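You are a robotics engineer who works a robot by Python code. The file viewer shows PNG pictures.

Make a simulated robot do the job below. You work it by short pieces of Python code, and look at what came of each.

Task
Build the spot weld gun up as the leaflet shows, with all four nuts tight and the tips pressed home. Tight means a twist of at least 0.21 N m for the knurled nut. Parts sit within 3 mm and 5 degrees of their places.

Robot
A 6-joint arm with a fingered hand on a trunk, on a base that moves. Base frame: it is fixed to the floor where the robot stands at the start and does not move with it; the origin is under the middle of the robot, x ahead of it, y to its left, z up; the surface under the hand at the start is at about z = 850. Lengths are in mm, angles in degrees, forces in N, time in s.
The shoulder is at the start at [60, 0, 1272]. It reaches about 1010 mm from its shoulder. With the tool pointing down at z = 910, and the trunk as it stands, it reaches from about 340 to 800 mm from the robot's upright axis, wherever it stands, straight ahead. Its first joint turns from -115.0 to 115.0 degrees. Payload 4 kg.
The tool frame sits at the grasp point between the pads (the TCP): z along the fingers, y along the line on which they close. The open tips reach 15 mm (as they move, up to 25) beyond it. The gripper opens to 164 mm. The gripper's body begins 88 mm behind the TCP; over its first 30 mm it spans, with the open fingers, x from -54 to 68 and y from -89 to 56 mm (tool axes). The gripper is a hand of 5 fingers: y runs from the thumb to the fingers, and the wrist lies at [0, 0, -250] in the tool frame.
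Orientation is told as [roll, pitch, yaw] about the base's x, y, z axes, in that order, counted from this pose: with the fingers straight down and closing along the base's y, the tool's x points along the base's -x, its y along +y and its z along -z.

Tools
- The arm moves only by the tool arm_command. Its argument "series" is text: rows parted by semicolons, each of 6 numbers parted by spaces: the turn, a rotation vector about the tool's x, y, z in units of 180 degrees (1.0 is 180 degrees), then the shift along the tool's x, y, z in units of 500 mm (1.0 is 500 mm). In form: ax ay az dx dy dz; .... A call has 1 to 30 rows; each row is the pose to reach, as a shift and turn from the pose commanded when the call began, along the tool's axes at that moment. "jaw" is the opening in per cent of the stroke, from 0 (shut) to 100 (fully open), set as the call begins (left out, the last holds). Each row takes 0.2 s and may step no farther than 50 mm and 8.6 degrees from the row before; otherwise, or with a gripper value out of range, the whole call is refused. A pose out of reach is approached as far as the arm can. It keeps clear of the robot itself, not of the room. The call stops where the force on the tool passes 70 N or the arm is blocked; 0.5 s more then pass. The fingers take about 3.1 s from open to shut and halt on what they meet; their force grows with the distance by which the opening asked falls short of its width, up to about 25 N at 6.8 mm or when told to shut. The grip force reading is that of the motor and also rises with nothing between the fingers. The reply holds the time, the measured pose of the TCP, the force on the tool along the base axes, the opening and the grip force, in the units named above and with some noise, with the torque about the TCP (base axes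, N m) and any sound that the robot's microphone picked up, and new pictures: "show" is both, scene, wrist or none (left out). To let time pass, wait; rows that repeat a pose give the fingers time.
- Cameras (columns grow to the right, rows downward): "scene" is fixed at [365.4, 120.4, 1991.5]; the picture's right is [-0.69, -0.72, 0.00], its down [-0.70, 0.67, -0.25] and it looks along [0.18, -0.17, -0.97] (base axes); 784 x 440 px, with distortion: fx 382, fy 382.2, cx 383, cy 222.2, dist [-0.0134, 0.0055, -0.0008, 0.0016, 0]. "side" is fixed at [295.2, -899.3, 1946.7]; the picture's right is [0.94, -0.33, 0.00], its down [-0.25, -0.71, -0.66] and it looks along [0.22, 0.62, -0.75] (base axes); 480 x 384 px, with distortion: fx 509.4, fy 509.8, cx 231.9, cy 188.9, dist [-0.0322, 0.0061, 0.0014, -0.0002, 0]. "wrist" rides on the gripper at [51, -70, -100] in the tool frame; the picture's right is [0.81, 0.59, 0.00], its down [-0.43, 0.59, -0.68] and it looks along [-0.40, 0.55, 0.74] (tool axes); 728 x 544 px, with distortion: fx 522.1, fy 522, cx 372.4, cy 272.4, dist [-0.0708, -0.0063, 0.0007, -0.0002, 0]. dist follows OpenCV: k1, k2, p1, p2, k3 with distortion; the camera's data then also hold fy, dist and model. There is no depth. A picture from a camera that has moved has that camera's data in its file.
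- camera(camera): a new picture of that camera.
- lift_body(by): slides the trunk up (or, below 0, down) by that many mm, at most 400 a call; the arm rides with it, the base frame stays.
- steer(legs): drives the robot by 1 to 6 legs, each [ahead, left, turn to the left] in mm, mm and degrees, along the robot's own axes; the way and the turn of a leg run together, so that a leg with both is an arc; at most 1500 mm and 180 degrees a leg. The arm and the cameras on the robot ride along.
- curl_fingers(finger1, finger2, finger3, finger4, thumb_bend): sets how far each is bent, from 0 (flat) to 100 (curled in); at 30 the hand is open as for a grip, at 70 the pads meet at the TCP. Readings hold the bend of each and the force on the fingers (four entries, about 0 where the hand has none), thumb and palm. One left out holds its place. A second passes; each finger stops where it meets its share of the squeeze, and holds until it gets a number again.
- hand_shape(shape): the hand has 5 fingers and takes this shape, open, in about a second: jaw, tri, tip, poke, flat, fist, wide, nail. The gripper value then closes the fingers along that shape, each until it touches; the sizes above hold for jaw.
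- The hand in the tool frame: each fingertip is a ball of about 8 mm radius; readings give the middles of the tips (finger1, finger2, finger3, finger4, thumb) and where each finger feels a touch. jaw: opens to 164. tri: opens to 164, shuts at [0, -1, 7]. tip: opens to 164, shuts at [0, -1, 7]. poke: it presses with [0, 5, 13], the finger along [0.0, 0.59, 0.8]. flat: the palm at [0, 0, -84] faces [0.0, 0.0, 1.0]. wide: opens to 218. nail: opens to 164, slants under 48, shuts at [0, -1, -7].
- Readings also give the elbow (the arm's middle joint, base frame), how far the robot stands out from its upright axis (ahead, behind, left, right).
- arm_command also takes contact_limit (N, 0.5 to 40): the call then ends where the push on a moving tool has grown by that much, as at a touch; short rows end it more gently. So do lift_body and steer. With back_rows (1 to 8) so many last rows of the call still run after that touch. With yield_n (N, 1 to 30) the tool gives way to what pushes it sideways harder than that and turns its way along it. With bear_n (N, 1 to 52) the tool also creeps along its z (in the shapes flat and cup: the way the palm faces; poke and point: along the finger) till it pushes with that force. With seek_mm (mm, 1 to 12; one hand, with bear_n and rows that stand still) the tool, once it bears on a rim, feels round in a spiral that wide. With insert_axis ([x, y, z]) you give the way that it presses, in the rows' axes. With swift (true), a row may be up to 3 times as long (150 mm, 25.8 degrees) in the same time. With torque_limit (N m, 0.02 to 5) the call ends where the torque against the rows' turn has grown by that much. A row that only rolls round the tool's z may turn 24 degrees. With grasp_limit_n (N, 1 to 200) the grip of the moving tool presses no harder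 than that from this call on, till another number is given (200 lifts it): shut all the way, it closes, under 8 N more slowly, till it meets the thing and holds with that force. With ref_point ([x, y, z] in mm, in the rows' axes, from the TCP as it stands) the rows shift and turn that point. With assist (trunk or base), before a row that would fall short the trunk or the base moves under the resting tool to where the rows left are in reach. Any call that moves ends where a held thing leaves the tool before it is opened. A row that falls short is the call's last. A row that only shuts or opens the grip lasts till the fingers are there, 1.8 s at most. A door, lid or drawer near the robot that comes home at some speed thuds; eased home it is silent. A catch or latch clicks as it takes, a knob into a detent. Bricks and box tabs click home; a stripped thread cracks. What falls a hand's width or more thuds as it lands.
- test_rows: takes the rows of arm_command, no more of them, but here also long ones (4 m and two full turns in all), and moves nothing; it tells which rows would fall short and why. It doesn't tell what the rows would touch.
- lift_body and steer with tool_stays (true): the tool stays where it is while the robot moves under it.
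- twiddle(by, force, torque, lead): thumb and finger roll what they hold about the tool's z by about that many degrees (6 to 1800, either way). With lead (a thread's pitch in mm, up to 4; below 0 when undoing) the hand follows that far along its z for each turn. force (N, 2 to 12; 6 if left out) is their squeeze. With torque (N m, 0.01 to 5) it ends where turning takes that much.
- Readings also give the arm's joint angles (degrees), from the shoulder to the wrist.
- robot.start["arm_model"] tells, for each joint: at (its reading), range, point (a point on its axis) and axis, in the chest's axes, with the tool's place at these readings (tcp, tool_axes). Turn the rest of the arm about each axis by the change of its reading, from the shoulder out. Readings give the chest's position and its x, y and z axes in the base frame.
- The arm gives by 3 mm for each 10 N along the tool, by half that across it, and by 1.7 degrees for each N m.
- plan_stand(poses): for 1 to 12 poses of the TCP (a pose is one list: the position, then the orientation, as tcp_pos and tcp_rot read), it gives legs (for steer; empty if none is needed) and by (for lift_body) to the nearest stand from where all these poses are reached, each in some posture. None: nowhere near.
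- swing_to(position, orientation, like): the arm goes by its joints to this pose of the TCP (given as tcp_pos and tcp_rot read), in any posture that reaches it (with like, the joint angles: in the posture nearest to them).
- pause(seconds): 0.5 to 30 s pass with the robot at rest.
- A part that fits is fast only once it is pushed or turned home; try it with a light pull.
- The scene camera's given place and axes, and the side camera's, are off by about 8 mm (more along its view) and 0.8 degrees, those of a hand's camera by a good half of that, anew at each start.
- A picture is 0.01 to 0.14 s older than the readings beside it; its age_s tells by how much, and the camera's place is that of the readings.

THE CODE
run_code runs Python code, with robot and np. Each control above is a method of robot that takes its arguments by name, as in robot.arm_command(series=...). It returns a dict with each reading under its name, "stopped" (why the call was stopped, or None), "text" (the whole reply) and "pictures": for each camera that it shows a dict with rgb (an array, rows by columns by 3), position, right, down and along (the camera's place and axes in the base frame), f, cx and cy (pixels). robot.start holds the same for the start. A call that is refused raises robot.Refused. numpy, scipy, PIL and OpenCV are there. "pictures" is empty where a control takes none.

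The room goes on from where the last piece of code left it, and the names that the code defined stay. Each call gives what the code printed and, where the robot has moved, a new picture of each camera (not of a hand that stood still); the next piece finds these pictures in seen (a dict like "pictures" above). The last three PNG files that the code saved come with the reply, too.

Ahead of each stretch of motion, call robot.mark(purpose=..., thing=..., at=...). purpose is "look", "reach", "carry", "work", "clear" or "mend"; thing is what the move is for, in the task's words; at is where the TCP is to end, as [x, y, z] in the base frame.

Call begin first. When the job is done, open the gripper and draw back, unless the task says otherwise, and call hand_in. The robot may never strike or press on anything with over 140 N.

Request:
begin()

```text
The code runs in /workdir/runs/start0.
t: 0.0
tcp_pos: [479.4, 1.5, 1030.8]
tcp_rot: [-0.1, 0.1, 0.0]
ft_force: [-0.1, 0.4, -0.4]
torque: [-0.03, -0.04, 0.0]
finger_gap: 164.1
gripper_force: 0.0
shape: jaw
bend: [30.0, 30.0, 30.0, 30.0, 30.0]
finger forces: [0.0, 0.0, 0.0, 0.1, 0.0, 0.0]
fingertips: [[84.8, -27.8, 6.3], [53.5, 73.8, 7.7], [-53.1, 74.0, 6.6], [-85.4, -28.0, 7.3], [0.0, -89.6, 7.1]]
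joint angles: [-0.1, 19.8, 0.0, 125.5, 0.0, 34.7, -89.9]
elbow: [215.8, 0.5, 1590.2]
trunk travel left (down, up): [-800.0, 190.0]
robot x, y, heading: [-2.7, 0.6, -0.0]
stands out: [576.0, 308.0, 308.0, 308.0]
chest position: [1.6, 0.4, 1269.9]
chest axes: [[1.0, 0.0, -0.0012], [0.0, 1.0, -0.0008], [0.0012, 0.0008, 1.0]]
at 0 s; pictures: scene, wrist, side
```

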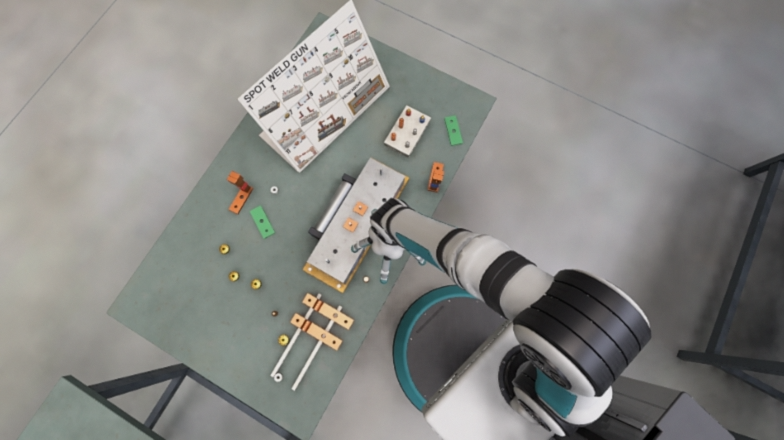

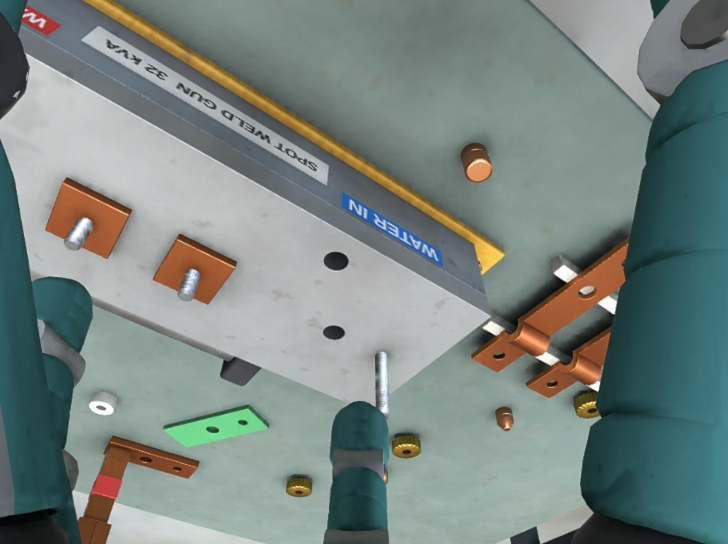

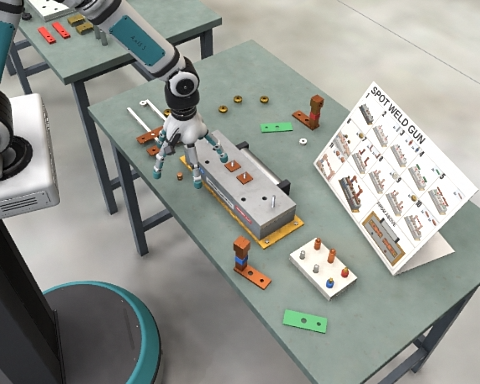

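```python
from PIL import Image
import cv2, json
print(robot.start.keys())
print(robot.start['arm_model'])
P=robot.start['pictures']
for k,v in P.items():
    print(k,{a:(b if a!='rgb' else b.shape) for a,b in v.items()})
def crop(p,box,s,name):
    im=Image.fromarray(p['rgb'] if isinstance(p,dict) else p).crop(box)
    im=im.resize((int(im.width*s),int(im.height*s)),Image.LANCZOS); im.save(name)
crop(P['scene'],(225,0,405,180),6,'a.png')
crop(P['side'],(305,70,480,285),5,'b.png')
crop(P['scene'],(190,90,490,410),4,'c.png')
```

```text
dict_keys(['stopped', 'text', 't', 'tcp_pos', 'tcp_rot', 'ft_force', 'torque', 'finger_gap', 'gripper_force', 'shape', 'bend', 'finger forces', 'fingertips', 'joint angles', 'elbow', 'trunk travel left (down, up)', 'robot x, y, heading', 'stands out', 'chest position', 'chest axes', 'pictures', 'arm_model'])
{'at': [-0.09, 19.78, 0.0, 125.48, -0.02, 34.74, -89.88], 'range': [[-112.0, 112.0], [-18.0, 155.0], [0.0, 0.0], [2.0, 147.0], [-164.0, 164.0], [-81.0, 81.0], [-172.0, 172.0]], 'point': [[58.6, -1.0, -99.6], [58.5, -1.1, 0.4], [94.2, -1.1, 100.0], [214.1, -1.1, 319.3], [320.0, -0.8, 235.4], [476.9, -0.4, 9.7], [476.9, -0.3, -60.3]], 'axis': [[0.0012, 0.0008, -1.0], [-0.0017, 1.0, 0.0008], [0.0, 0.0, 0.0], [-0.0017, 1.0, 0.0008], [0.5708, 0.0016, -0.8211], [-0.0019, 1.0, 0.0006], [0.0011, 0.0006, -1.0]], 'slides': [False, False, False, False, False, False, False], 'tcp': [477.1, -0.2, -240.4], 'tool_axes': [[-1.0, 0.0002, -0.0011], [0.0002, 1.0, 0.0006], [0.0011, 0.0006, -1.0]]}
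scene {'position': array([ 365.4,  120.4, 1991.5]), 'right': array([-0.6892, -0.7246,  0.    ]), 'down': array([-0.7021,  0.6678, -0.247 ]), 'along': array([ 0.179 , -0.1702, -0.969 ]), 'f': 382.0, 'cx': 383.0, 'cy': 222.2, 'fy': 382.2, 'dist': array([-0.0134,  0.0055, -0.0008,  0.0016,  0.    ]), 'model': 'radial', 'age_s': 0.092, 'rgb': (440, 784, 3)}
wrist {'position': array([ 428.8,  -69.4, 1130.1]), 'right': array([-8.089e-01,  5.879e-01,  8.000e-04]), 'down': array([0.4338, 0.5961, 0.6756]), 'along': array([ 0.3967,  0.5468, -0.7373]), 'f': 522.1, 'cx': 372.4, 'cy': 272.4, 'fy': 522.0, 'dist': array([-0.0708, -0.0063,  0.0007, -0.0002,  0.    ]), 'model': 'radial', 'age_s': 0.045, 'rgb': (544, 728, 3)}
side {'position': array([ 295.2, -899.3, 1946.7]), 'right': array([ 0.9444, -0.3287,  0.    ]), 'down': array([-0.2465, -0.7083, -0.6614]), 'along': array([ 0.2174,  0.6247, -0.75  ]), 'f': 509.4, 'cx': 231.9, 'cy': 188.9, 'fy': 509.8, 'dist': array([-0.0322,  0.0061,  0.0014, -0.0002,  0.    ]), 'model': 'radial', 'age_s': 0.055, 'rgb': (384, 480, 3)}
at 0 s; pictures: a.png, b.png, c.png
```

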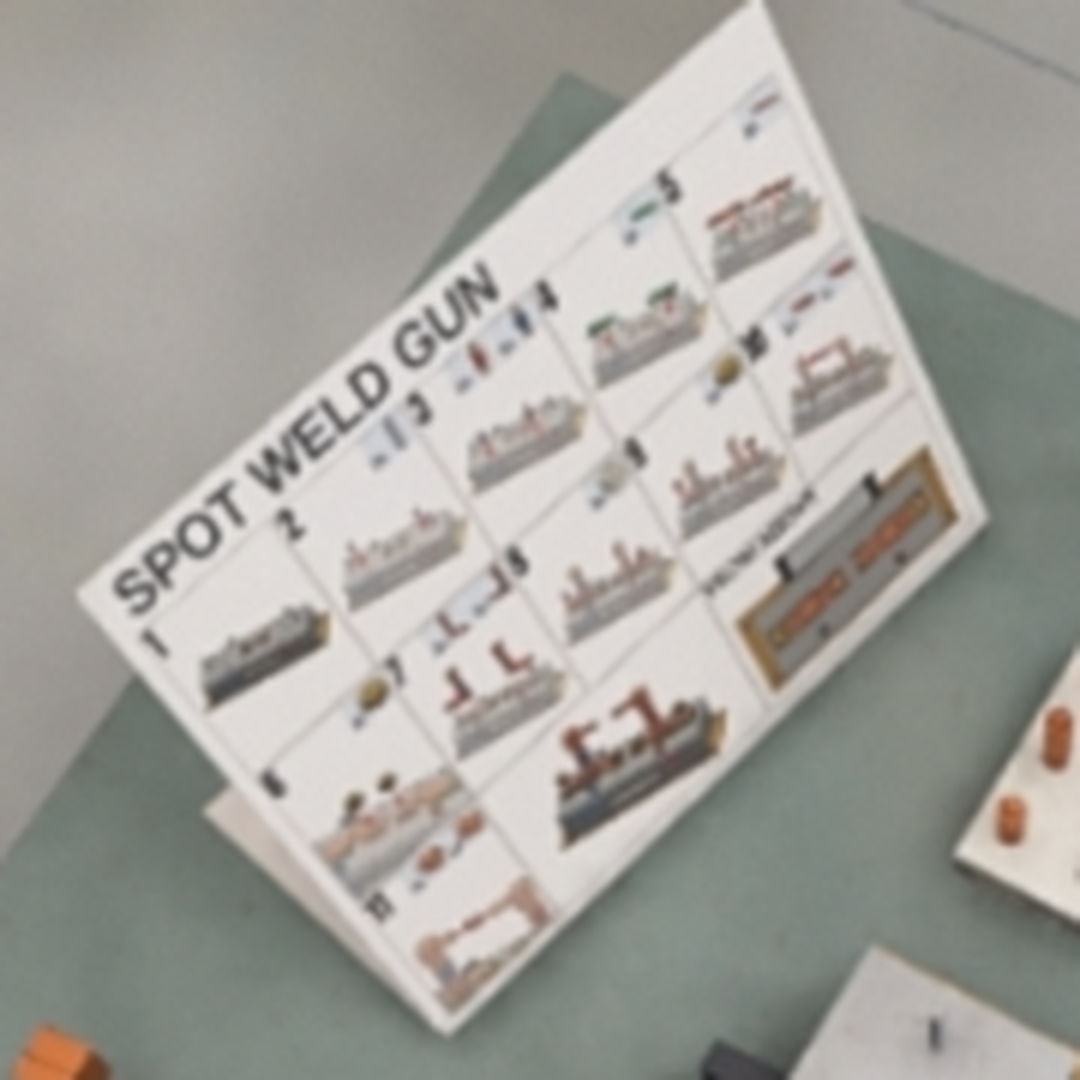

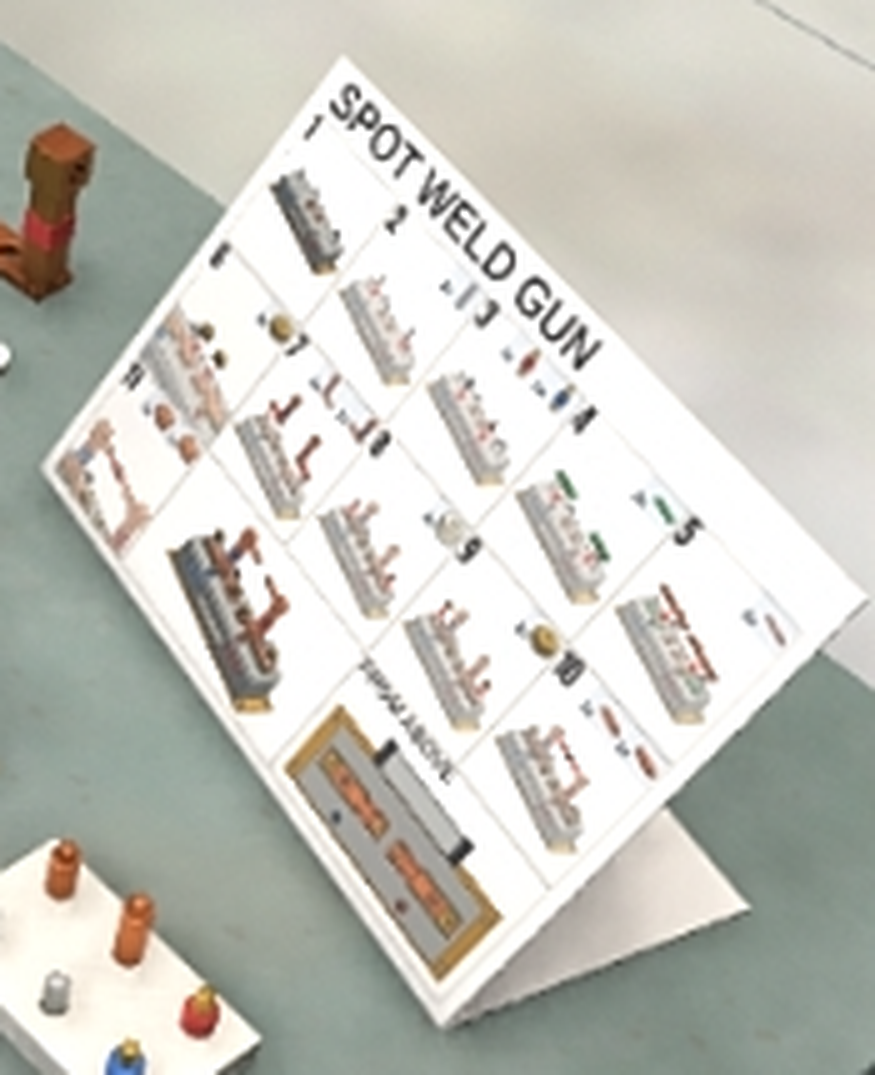

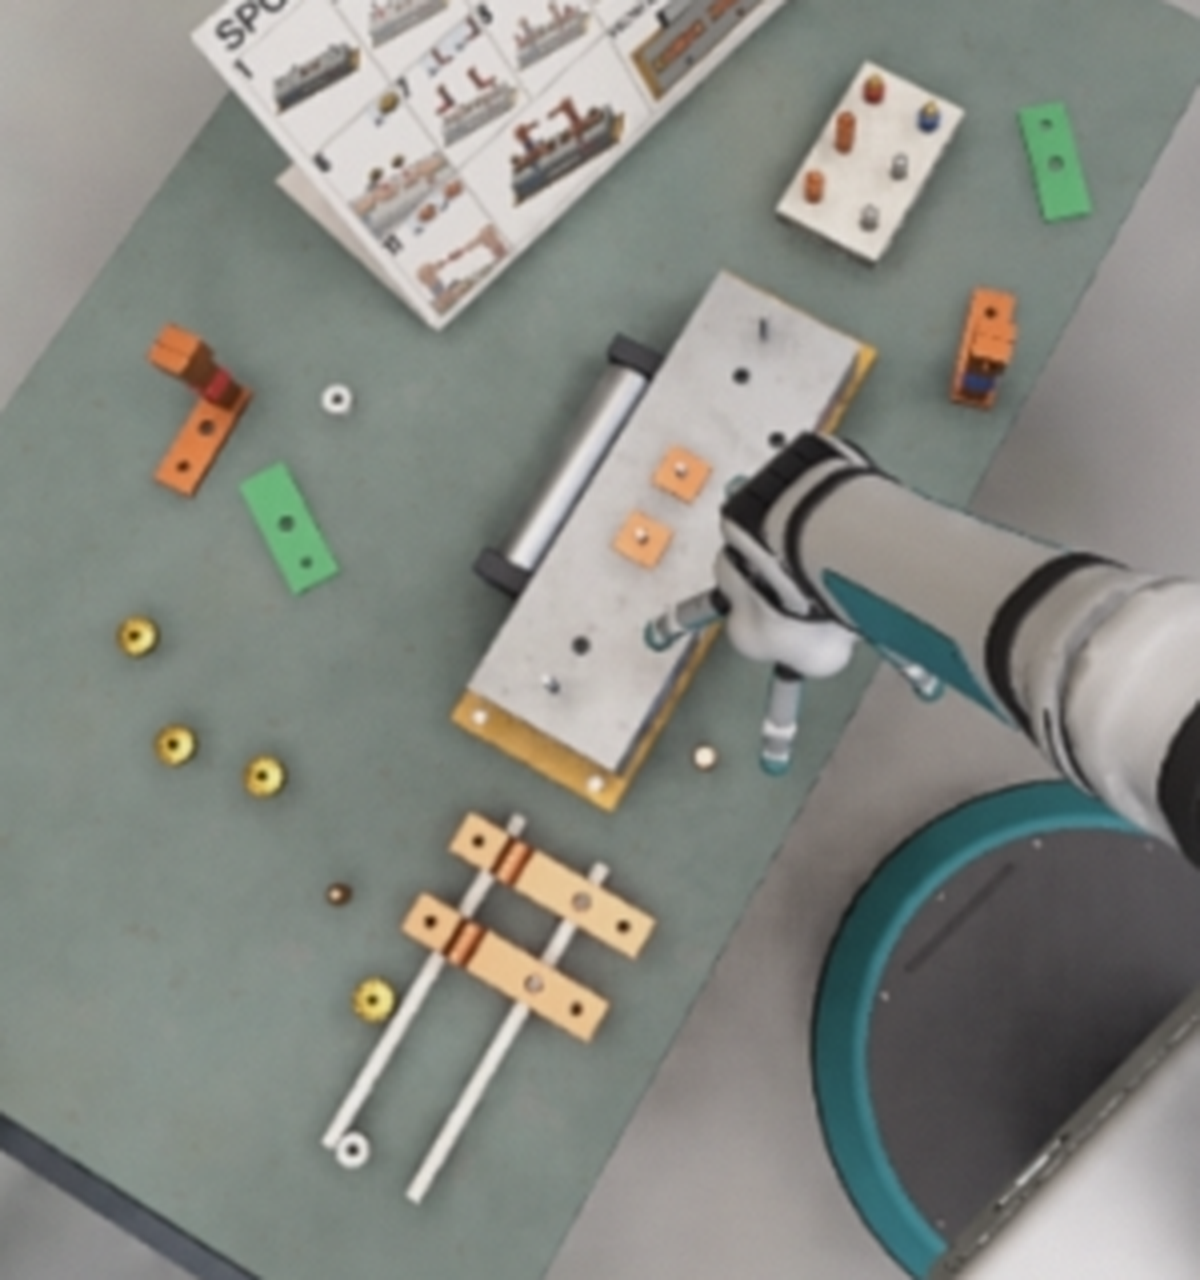

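```python
from scipy.spatial.transform import Rotation as Rot
def getpic(cam,n=1):
    ims=[]
    for i in range(n):
        r=robot.camera(camera=cam); p=r['pictures'][cam]; ims.append(p['rgb'].astype(float))
    p=dict(p); p['rgb']=np.clip(np.mean(ims,0)+.5,0,255).astype(np.uint8); p['t']=r.get('t')
    p['reading']={k:v for k,v in r.items() if k not in('pictures',)}
    return p
def KD(p): return np.array([[p['f'],0,p['cx']],[0,p['fy'],p['cy']],[0,0,1.]]),np.array(p['dist'],float)
def Rc(p): return np.array([p['right'],p['down'],p['along']]).T
def ray(p,uv):
    K,D=KD(p); n=cv2.undistortPointsIter(np.array([[uv]],float),K,D,None,None,(3,50,1e-9))[0,0]
    d=Rc(p)@np.array([n[0],n[1],1]); return d/np.linalg.norm(d)
def onz(p,uv,z):
    d=ray(p,uv); o=np.array(p['position']); return o+d*(z-o[2])/d[2]
def proj(p,X):
    K,D=KD(p); X=np.atleast_2d(np.array(X,float)); c=(X-np.array(p['position']))@Rc(p)
    return cv2.projectPoints(c,np.zeros(3),np.zeros(3),K,D)[0][:,0].squeeze()
def tri(*obs):
    A=np.zeros((3,3));b=np.zeros(3)
    for p,uv in obs:
        d=ray(p,uv);M=np.eye(3)-np.outer(d,d);A+=M;b+=M@np.array(p['position'])
    X=np.linalg.solve(A,b); return X,[np.round(proj(p,X)-uv,1) for p,uv in obs]
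S0=getpic('scene',8); D0=getpic('side',8); W0=getpic('wrist',4)
print(S0['reading'])
def ortho(p,z,xr,yr,s,name=None):
    # picture up = +x, left=+y
    xs=np.arange(xr[1],xr[0],-1/s); ys=np.arange(yr[1],yr[0],-1/s)
    Y,X=np.meshgrid(ys,xs); pts=np.stack([X.ravel(),Y.ravel(),np.full(X.size,z)],1)
    c=(pts-np.array(p['position']))@Rc(p); x=c[:,0]/c[:,2]; y=c[:,1]/c[:,2]
    k1,k2,p1,p2,k3=p['dist']; r2=x*x+y*y; f=1+k1*r2+k2*r2*r2+k3*r2**3
    u=p['f']*(x*f+2*p1*x*y+p2*(r2+2*x*x))+p['cx']; v=p['fy']*(y*f+p1*(r2+2*y*y)+2*p2*x*y)+p['cy']
    bad=(c[:,2]<=0)|(r2>1.6); u[bad]=-10
    im=cv2.remap(p['rgb'],u.reshape(X.shape).astype('f4'),v.reshape(X.shape).astype('f4'),cv2.INTER_CUBIC)
    if name:
        step=50 if s<3 else (10 if s<12 else 5)
        o=im.copy()
        for xx in np.arange(np.ceil(xr[0]/step)*step,xr[1],step):
            r=int(round((xr[1]-xx)*s)); cv2.line(o,(0,r),(o.shape[1],r),(0,255,255),1); cv2.putText(im,str(int(xx)),(2,r-2),0,.4,(255,255,0),1);cv2.putText(o,str(int(xx)),(2,r-2),0,.4,(255,255,0),1)
        for yy in np.arange(np.ceil(yr[0]/step)*step,yr[1],step):
            r=int(round((yr[1]-yy)*s)); cv2.line(o,(r,0),(r,o.shape[0]),(0,255,255),1); cv2.putText(im,str(int(yy)),(r+2,12),0,.4,(255,255,0),1);cv2.putText(o,str(int(yy)),(r+2,12),0,.4,(255,255,0),1)
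        Image.fromarray(cv2.addWeighted(im,.75,o,.25,0)).save(name)
    return im
ortho(S0,850,(300,1100),(-600,650),1.2,'a.png')
ortho(D0,850,(300,1100),(-600,650),1.2,'b.png')
crop(D0,(90,80,370,345),4.5,'c.png')
```

```text
{'stopped': None, 'text': 'taken', 'taken': ''}
at 0 s; pictures: a.png, b.png, c.png
```

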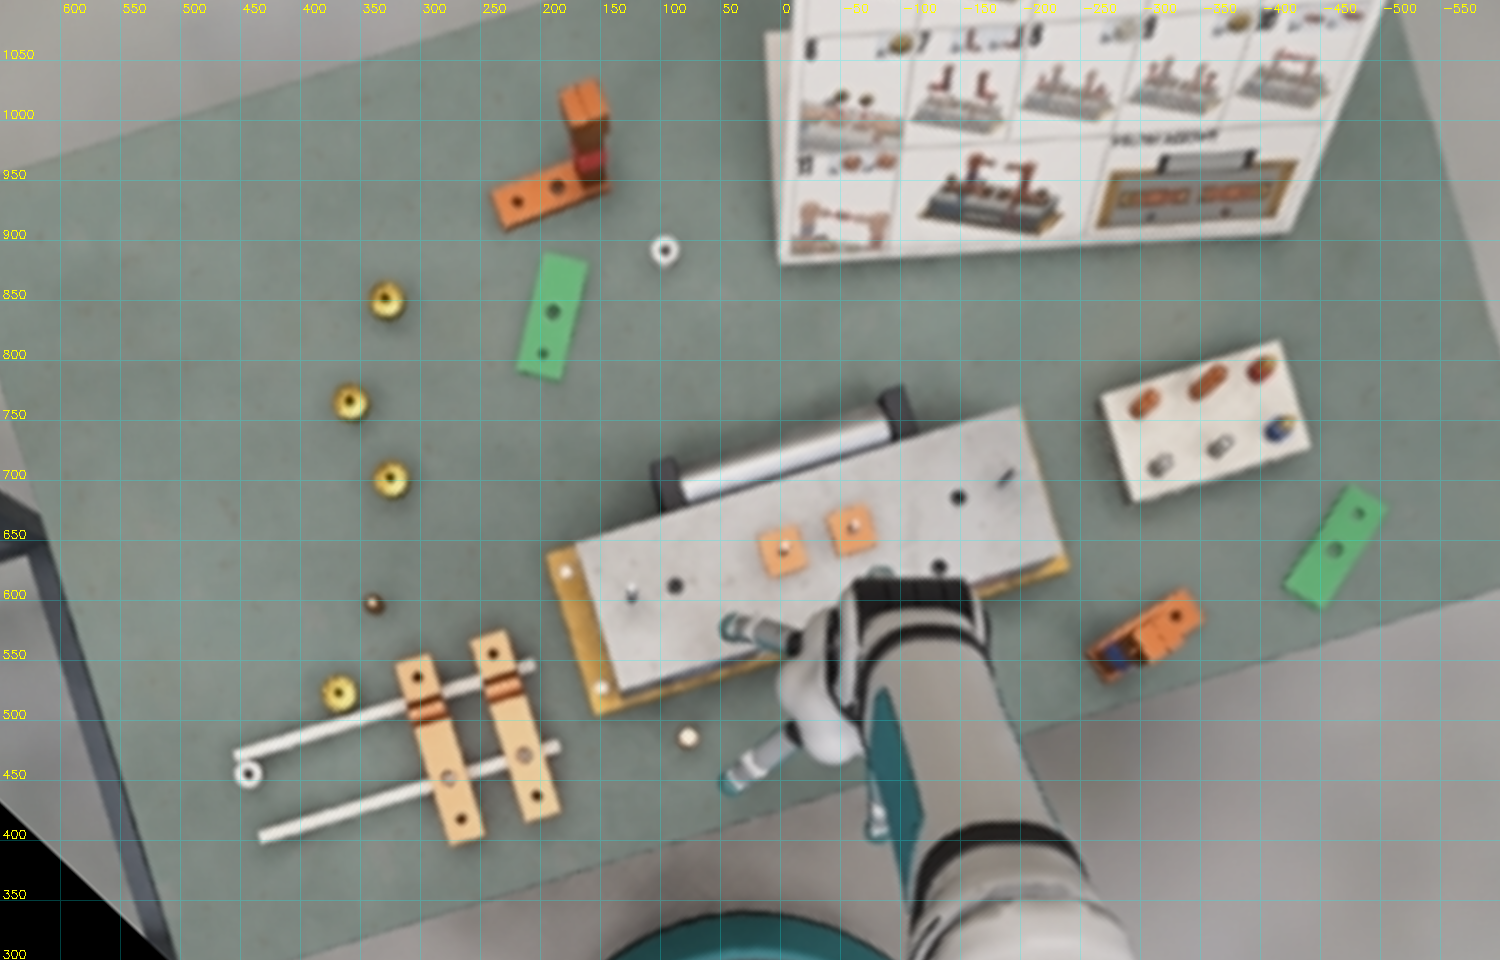

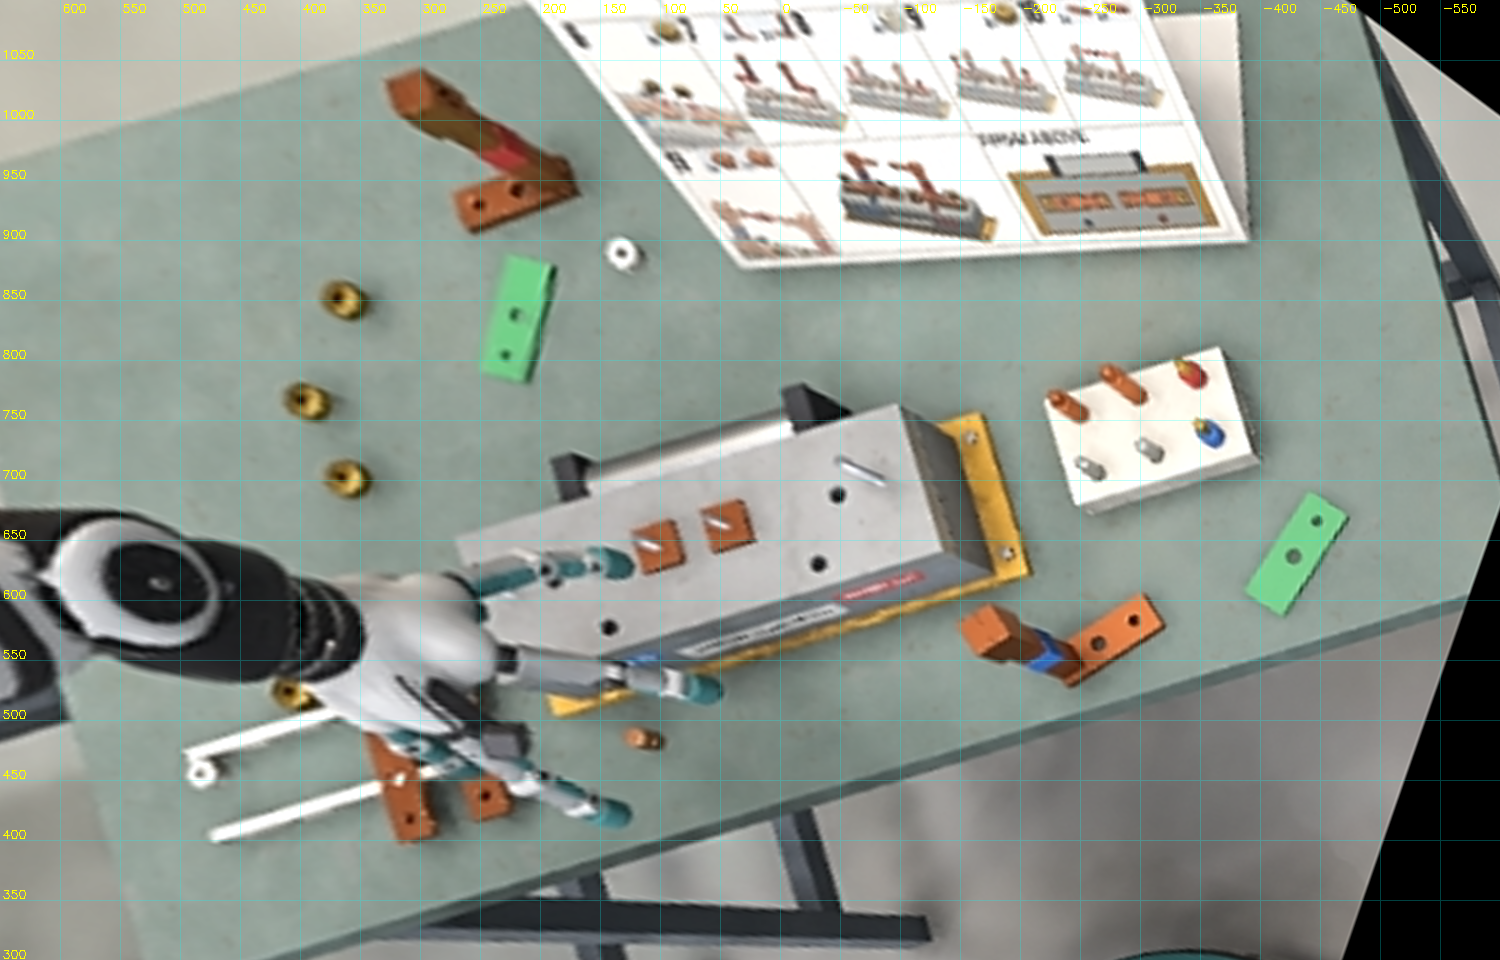

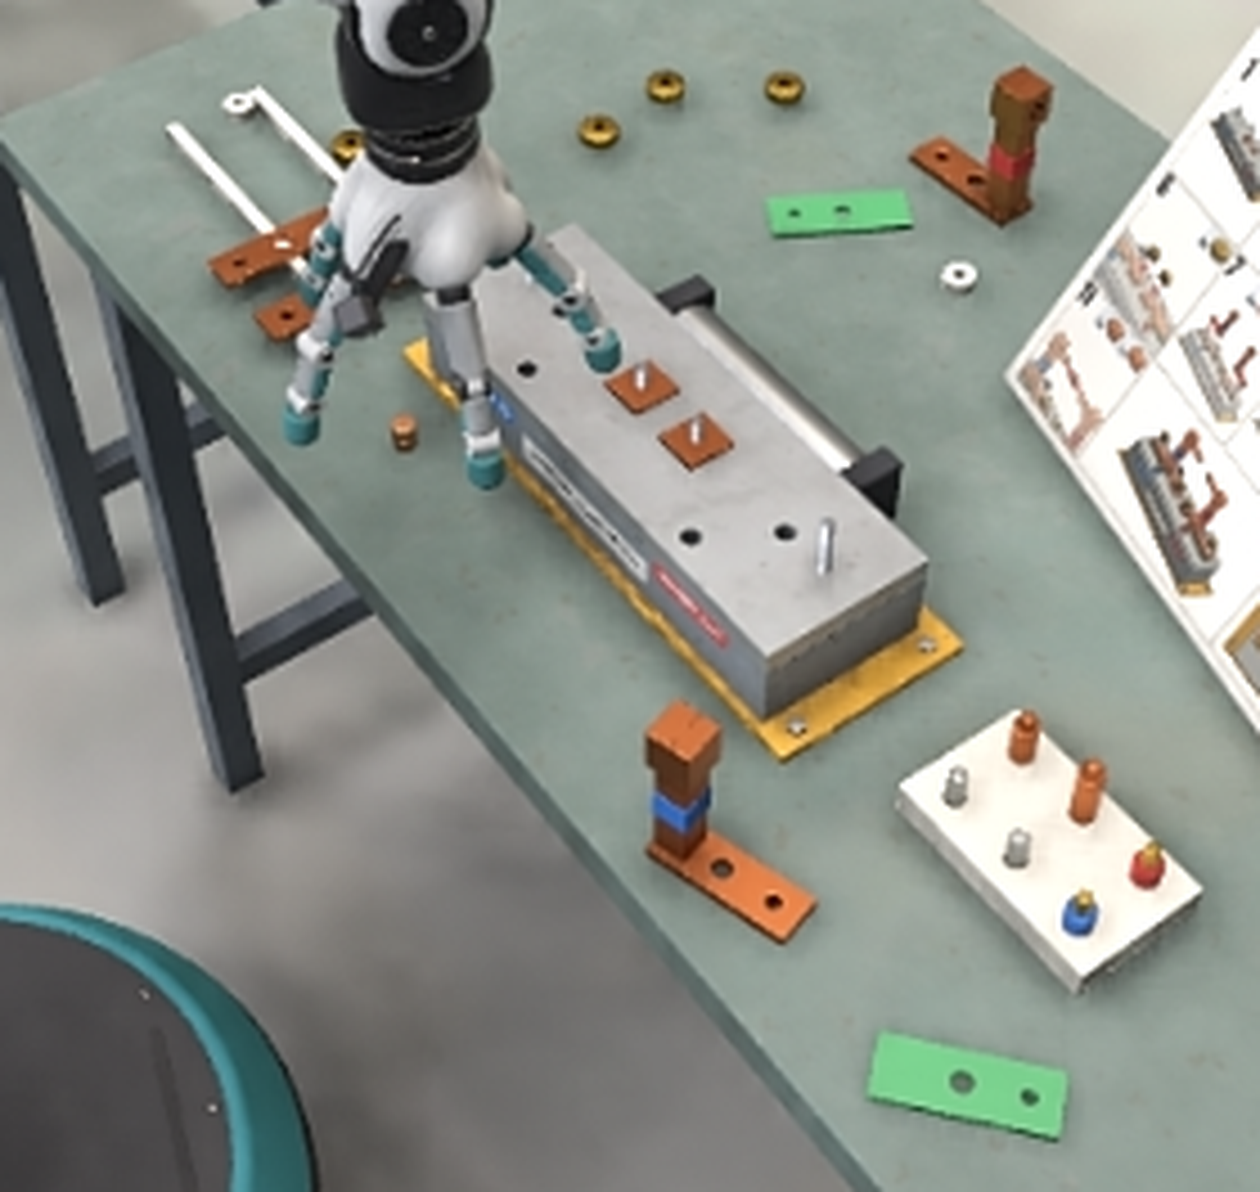

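```python
np.set_printoptions(precision=2,suppress=True,linewidth=150)
a=lambda x,y:(225+(x+.5)/6-.5,(y+.5)/6-.5); b=lambda x,y:(305+(x+.5)/5-.5,70+(y+.5)/5-.5)
print('TL',tri((S0,a(76,595)),(D0,b(342,55))))
print('TR',tri((S0,a(760,-5)),(D0,b(868,600))))
print('BL',tri((S0,a(448,1037)),(D0,b(40,467))))
print('BR',tri((S0,a(992,520)),(D0,b(443,1027))))
c=lambda x,y:(190+(x+.5)/4-.5,90+(y+.5)/4-.5); d=lambda x,y:(90+(x+.5)/4.5-.5,80+(y+.5)/4.5-.5)
F={'holeR':((741,376),(785,532)),'waterR':((777,440),(690,537)),'studtopR':((763,320),(826,522)),'green R':((1055,162),(962,1082)),'greenL':((286,523),(843,210)),'wash':((337,398),(958,273)),'dow1':((872,212),(957,773)),'dow2':((902,160),(1019,835)),'armblue':((990,347),(684,728)),'armred':((175,347),(1023,85)),'tray':((876,262),(1076,975))}
for k,(u,v) in F.items(): print(k,tri((S0,c(*u)),(D0,d(*v))))
print(tri((S0,c(581,645)),(W0,(333,332))), tri((D0,d(527,369)),(W0,(336,260))))
print(tri((S0,c(641,536)),(W0,(186,292))), tri((D0,d(641,368)),(W0,(186,292))))
print(tri((S0,c(705,757)),(W0,(478,169))), tri((D0,d(403,422)),(W0,(478,169))))
crop(W0,(0,0,728,544),2,'a.png')
```

```text
TL (array([1009.5 ,   15.82, 1134.09]), [array([0.6, 0.8]), array([ 0.7, -0.5])])
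TR (array([1032.41, -397.17, 1136.41]), [array([0.8, 1.7]), array([ 1.9, -1.2])])
BL (array([861.62,   4.66, 883.58]), [array([0.5, 0.7]), array([ 0.8, -0.4])])
BR (array([ 884.22, -406.52,  886.46]), [array([0.5, 0.9]), array([ 1.2, -0.6])])
holeR (array([ 654.82, -124.46,  949.58]), [array([0.5, 0.7]), array([ 0.9, -0.4])])
waterR (array([ 602.12, -110.04,  949.33]), [array([0.5, 0.6]), array([ 0.8, -0.3])])
studtopR (array([ 664.36, -155.16,  988.12]), [array([0.4, 0.5]), array([ 0.7, -0.3])])
green R (array([ 629.85, -443.03,  886.52]), [array([0.8, 1.1]), array([ 1.7, -0.7])])
greenL (array([824.59, 187.51, 882.93]), [array([0.4, 0.5]), array([ 0.6, -0.3])])
wash (array([870.67,  96.73, 889.88]), [array([0.5, 0.7]), array([ 0.8, -0.4])])
dow1 (array([ 689.17, -293.08,  924.01]), [array([0.5, 0.8]), array([ 1. , -0.5])])
dow2 (array([ 703.9 , -339.96,  924.46]), [array([0.6, 0.8]), array([ 1.2, -0.5])])
armblue (array([ 542.52, -257.75,  984.6 ]), [array([0.1, 0.1]), array([ 0.1, -0.1])])
armred (array([934.2 , 157.41, 987.06]), [array([0.5, 0.7]), array([ 0.6, -0.4])])
tray (array([ 737.18, -339.79,  739.87]), [array([-3.9, -5.9]), array([-8.9,  3. ])])
(array([585.47,  94.28, 937.25]), [array([0.6, 3. ]), array([-15. ,   2.9])]) (array([557.17,  73.13, 917.96]), [array([-0.4,  1.4]), array([-0.6,  7.5])])
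(array([612.8 ,  14.73, 951.54]), [array([-0.4,  3.1]), array([-18.6,  -0.3])]) (array([617.71,  27.87, 942.91]), [array([-0.2,  1.2]), array([0.2, 6.6])])
(array([474.57,  78.91, 893.74]), [array([1.3, 1.7]), array([-10.7,   5.8])]) (array([472.2 ,  74.94, 900.87]), [array([-1.7,  0.6]), array([-8.5,  5.5])])
at 0 s; pictures: a.png
```

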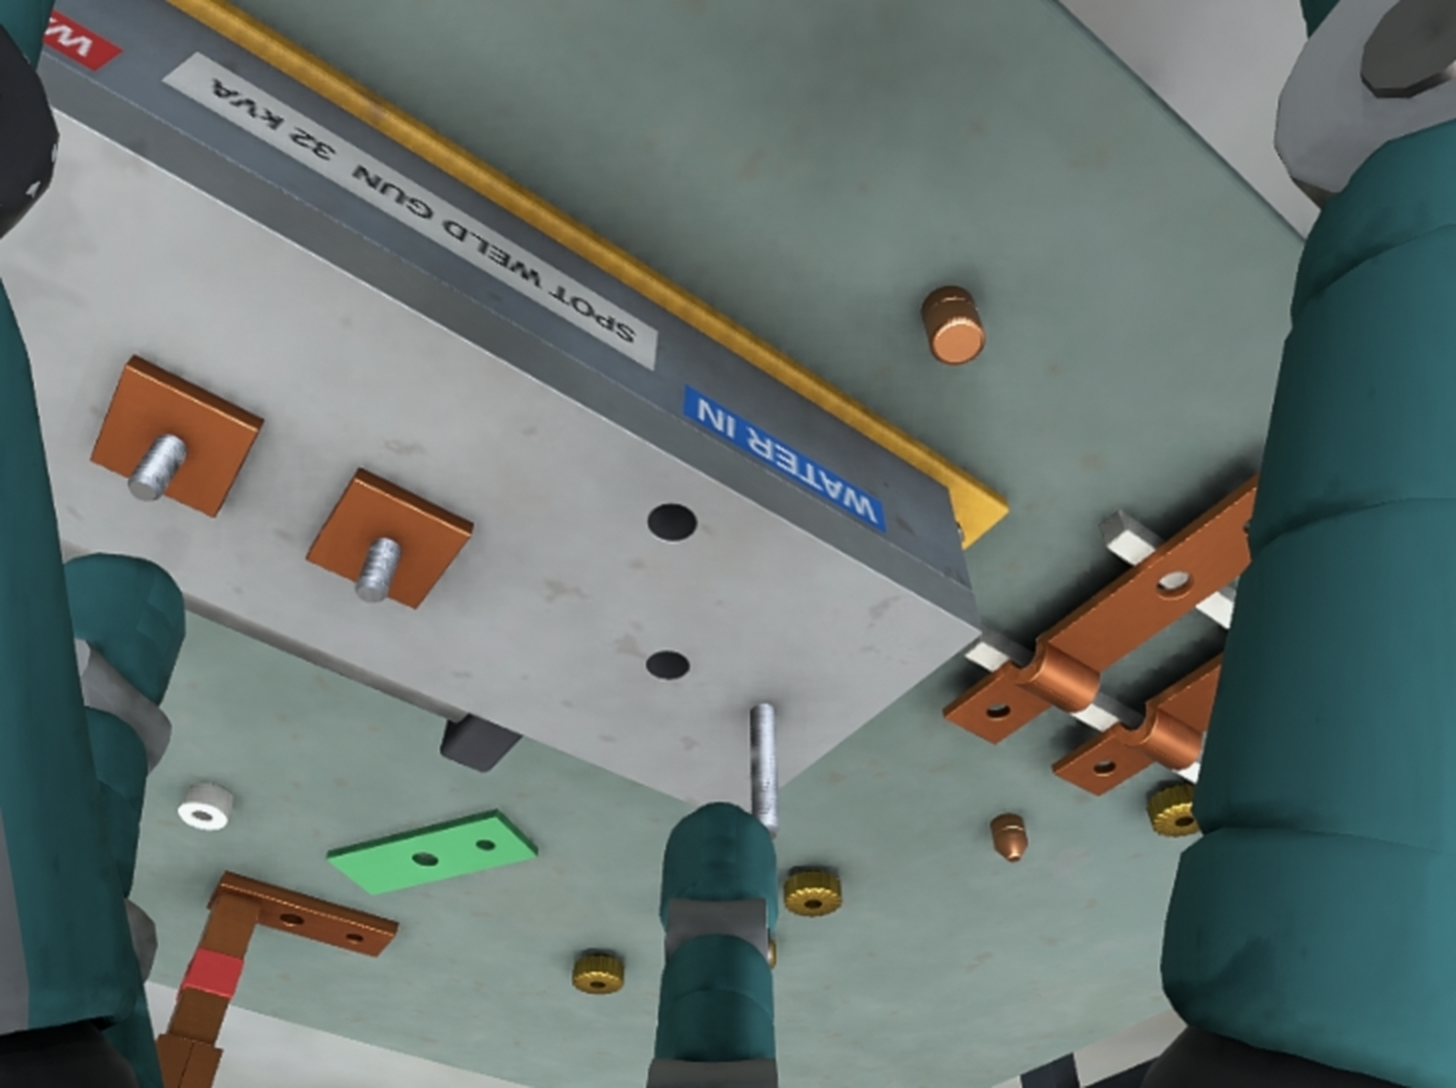

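```python
R0=np.diag([-1.,1,-1])
def RR(roll=0,pitch=0,yaw=0): return Rot.from_euler('xyz',[roll,pitch,yaw],degrees=True).as_matrix()@R0
def rpy(R): return Rot.from_matrix(R@R0.T).as_euler('xyz',degrees=True)
def rv(v): return Rot.from_rotvec(np.radians(v)).as_matrix()
for i in range(5):
    p=robot.camera(camera='wrist')['pictures']['wrist']; print(p['position'],np.array(p['along'])*100,np.array(p['right'])*100,p['age_s'])
Rt=RR(*robot.start['tcp_rot']); print(np.round(Rt.T@Rc(W0),4).tolist())
import inspect
print([m for m in dir(robot) if not m.startswith('_')])
class C: pass
C.p=np.array([479.8,0.6,1030.2]); C.R=RR(0,0,0); C.last=robot.start
def rows_of(poses):
    out=[]
    for p,R in poses:
        a=Rot.from_matrix(C.R.T@R).as_rotvec()/np.pi; d=C.R.T@(np.array(p,float)-C.p)/500
        out.append(' '.join('%.6f'%x for x in np.r_[a,d]))
    return '; '.join(out)
Rl=rv([0,-15,0])@RR(0,0,-51)
print(rpy(Rl))
print(robot.test_rows(series=rows_of([([720,-195,1150],Rl)]))['text'])
for tp in [[700,-300,930],[825,190,870],[850,330,870],[934,160,970],[455,445,870],[630,-443,870],[475,78,880]]:
    print(tp,robot.test_rows(series=rows_of([(tp,RR(0,0,-51))]))['text'])
```

```text
[ 428.8  -69.4 1130.1] [ 39.67  54.68 -73.73] [-80.89  58.79   0.08] 0.045
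[ 428.8  -69.4 1130.1] [ 39.67  54.68 -73.73] [-80.89  58.79   0.08] 0.045
[ 428.8  -69.4 1130.1] [ 39.67  54.68 -73.73] [-80.89  58.79   0.08] 0.045
[ 428.8  -69.4 1130.1] [ 39.67  54.68 -73.73] [-80.89  58.79   0.08] 0.045
[ 428.8  -69.4 1130.1] [ 39.67  54.68 -73.73] [-80.89  58.79   0.08] 0.045
[[0.8089, -0.4326, -0.398], [0.5879, 0.5949, 0.5481], [-0.0004, -0.6774, 0.7357]]
['Refused', 'start']
[ 11.76  -9.37 -51.97]
every row is in reach
fingertips at the last pose, as now bent (base frame): [[648.0, -147.0, 1124.0], [743.0, -108.0, 1150.0], [807.0, -190.0, 1167.0], [751.0, -279.0, 1152.0], [653.0, -252.0, 1126.0]]
[700, -300, 930] every row is in reach
fingertips at the last pose, as now bent (base frame): [[623.0, -252.0, 924.0], [722.0, -213.0, 924.0], [789.0, -295.0, 924.0], [730.0, -384.0, 924.0], [629.0, -357.0, 924.0]]
[825, 190, 870] would fall short: row 1 (row 1: the arm is stretched; short by 42.0 mm and 5.0 degrees; no clear posture reaches the last pose from here; it does with the base 100.0 mm ahead and 0.0 to the left; it does with the tool turned by [19.0, -23.0, 0.0] degrees about the base axes; with assist the robot looks for a place from which the rows are in reach)
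fingertips at the last pose, as now bent (base frame): [[748.0, 238.0, 863.0], [847.0, 277.0, 863.0], [914.0, 195.0, 863.0], [855.0, 106.0, 863.0], [754.0, 133.0, 863.0]]
[850, 330, 870] would fall short: row 1 (row 1: the arm is stretched; short by 115.0 mm and 11.0 degrees; no clear posture reaches the last pose from here; it does with the base 200.0 mm ahead and 0.0 to the left; with assist the robot looks for a place from which the rows are in reach)
fingertips at the last pose, as now bent (base frame): [[773.0, 378.0, 863.0], [872.0, 417.0, 863.0], [939.0, 335.0, 863.0], [880.0, 246.0, 863.0], [779.0, 273.0, 863.0]]
[934, 160, 970] would fall short: row 1 (row 1: joint 5 at its end (1 is at the shoulder); short by 129.0 mm and 13.0 degrees; no clear posture reaches the last pose from here; it does with the base 200.0 mm ahead and 0.0 to the left; with assist the robot looks for a place from which the rows are in reach)
fingertips at the last pose, as now bent (base frame): [[857.0, 208.0, 963.0], [956.0, 247.0, 963.0], [1023.0, 165.0, 963.0], [964.0, 76.0, 963.0], [863.0, 103.0, 963.0]]
[455, 445, 870] every row is in reach
fingertips at the last pose, as now bent (base frame): [[378.0, 493.0, 863.0], [477.0, 532.0, 863.0], [544.0, 450.0, 863.0], [485.0, 361.0, 863.0], [384.0, 388.0, 863.0]]
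[630, -443, 870] every row is in reach
fingertips at the last pose, as now bent (base frame): [[553.0, -395.0, 864.0], [652.0, -356.0, 864.0], [719.0, -438.0, 864.0], [660.0, -527.0, 864.0], [559.0, -500.0, 864.0]]
[475, 78, 880] every row is in reach
fingertips at the last pose, as now bent (base frame): [[398.0, 126.0, 874.0], [497.0, 165.0, 874.0], [564.0, 83.0, 874.0], [505.0, -6.0, 874.0], [404.0, 21.0, 874.0]]
at 0 s; pictures: scene, wrist, side
```

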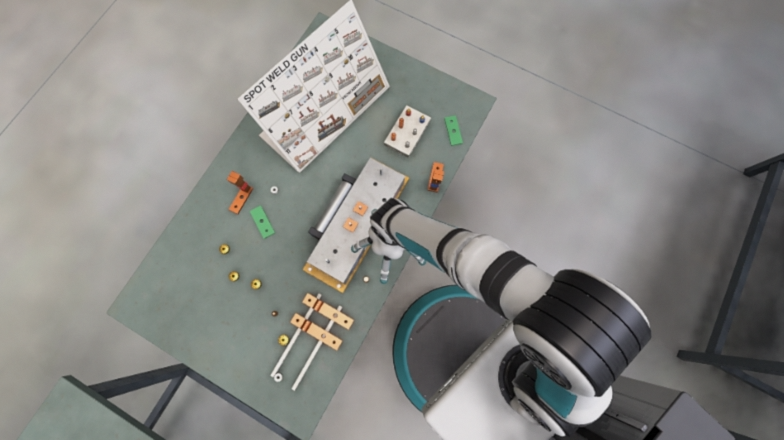

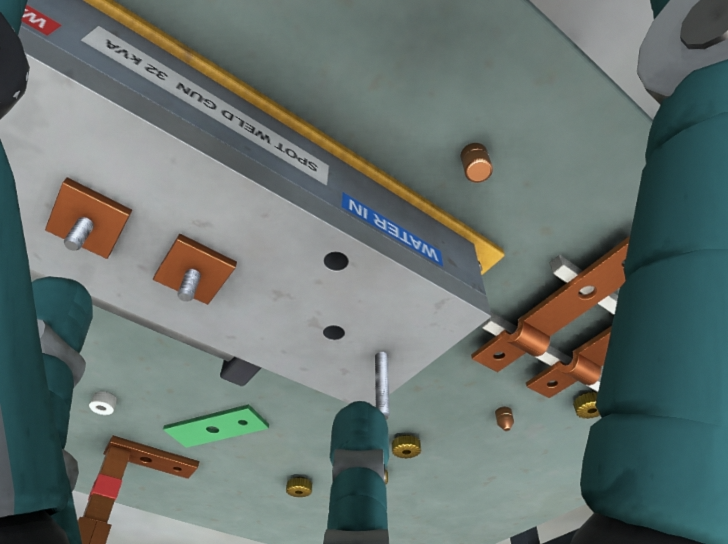

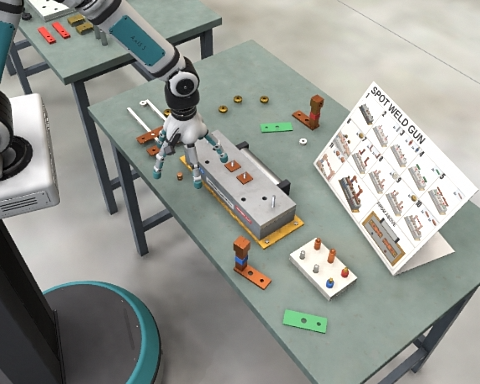

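```python
pts=[[700,-340,910],[775,-385,910],[825,190,870],[835,325,870],[934,160,960],[455,440,870],[630,-443,870],[475,78,885],[545,-260,960],[490,225,875],[875,97,870],[640,-20,1100]]
for yaw in (-51,):
    r=robot.plan_stand(poses=[p+[0,0,yaw] for p in pts]); print(r)
crop(D0,(0,80,260,384),4,'a.png'); crop(S0,(330,200,720,440),3.5,'b.png')
```

```text
{'stopped': None, 'text': 'legs: [[225.0, 0.0, 0.0]]\nby: 100.0', 'legs': [[225.0, 0.0, 0.0]], 'by': 100.0, 'pictures': {}}
at 0 s; pictures: scene, wrist, side, a.png, b.png
```

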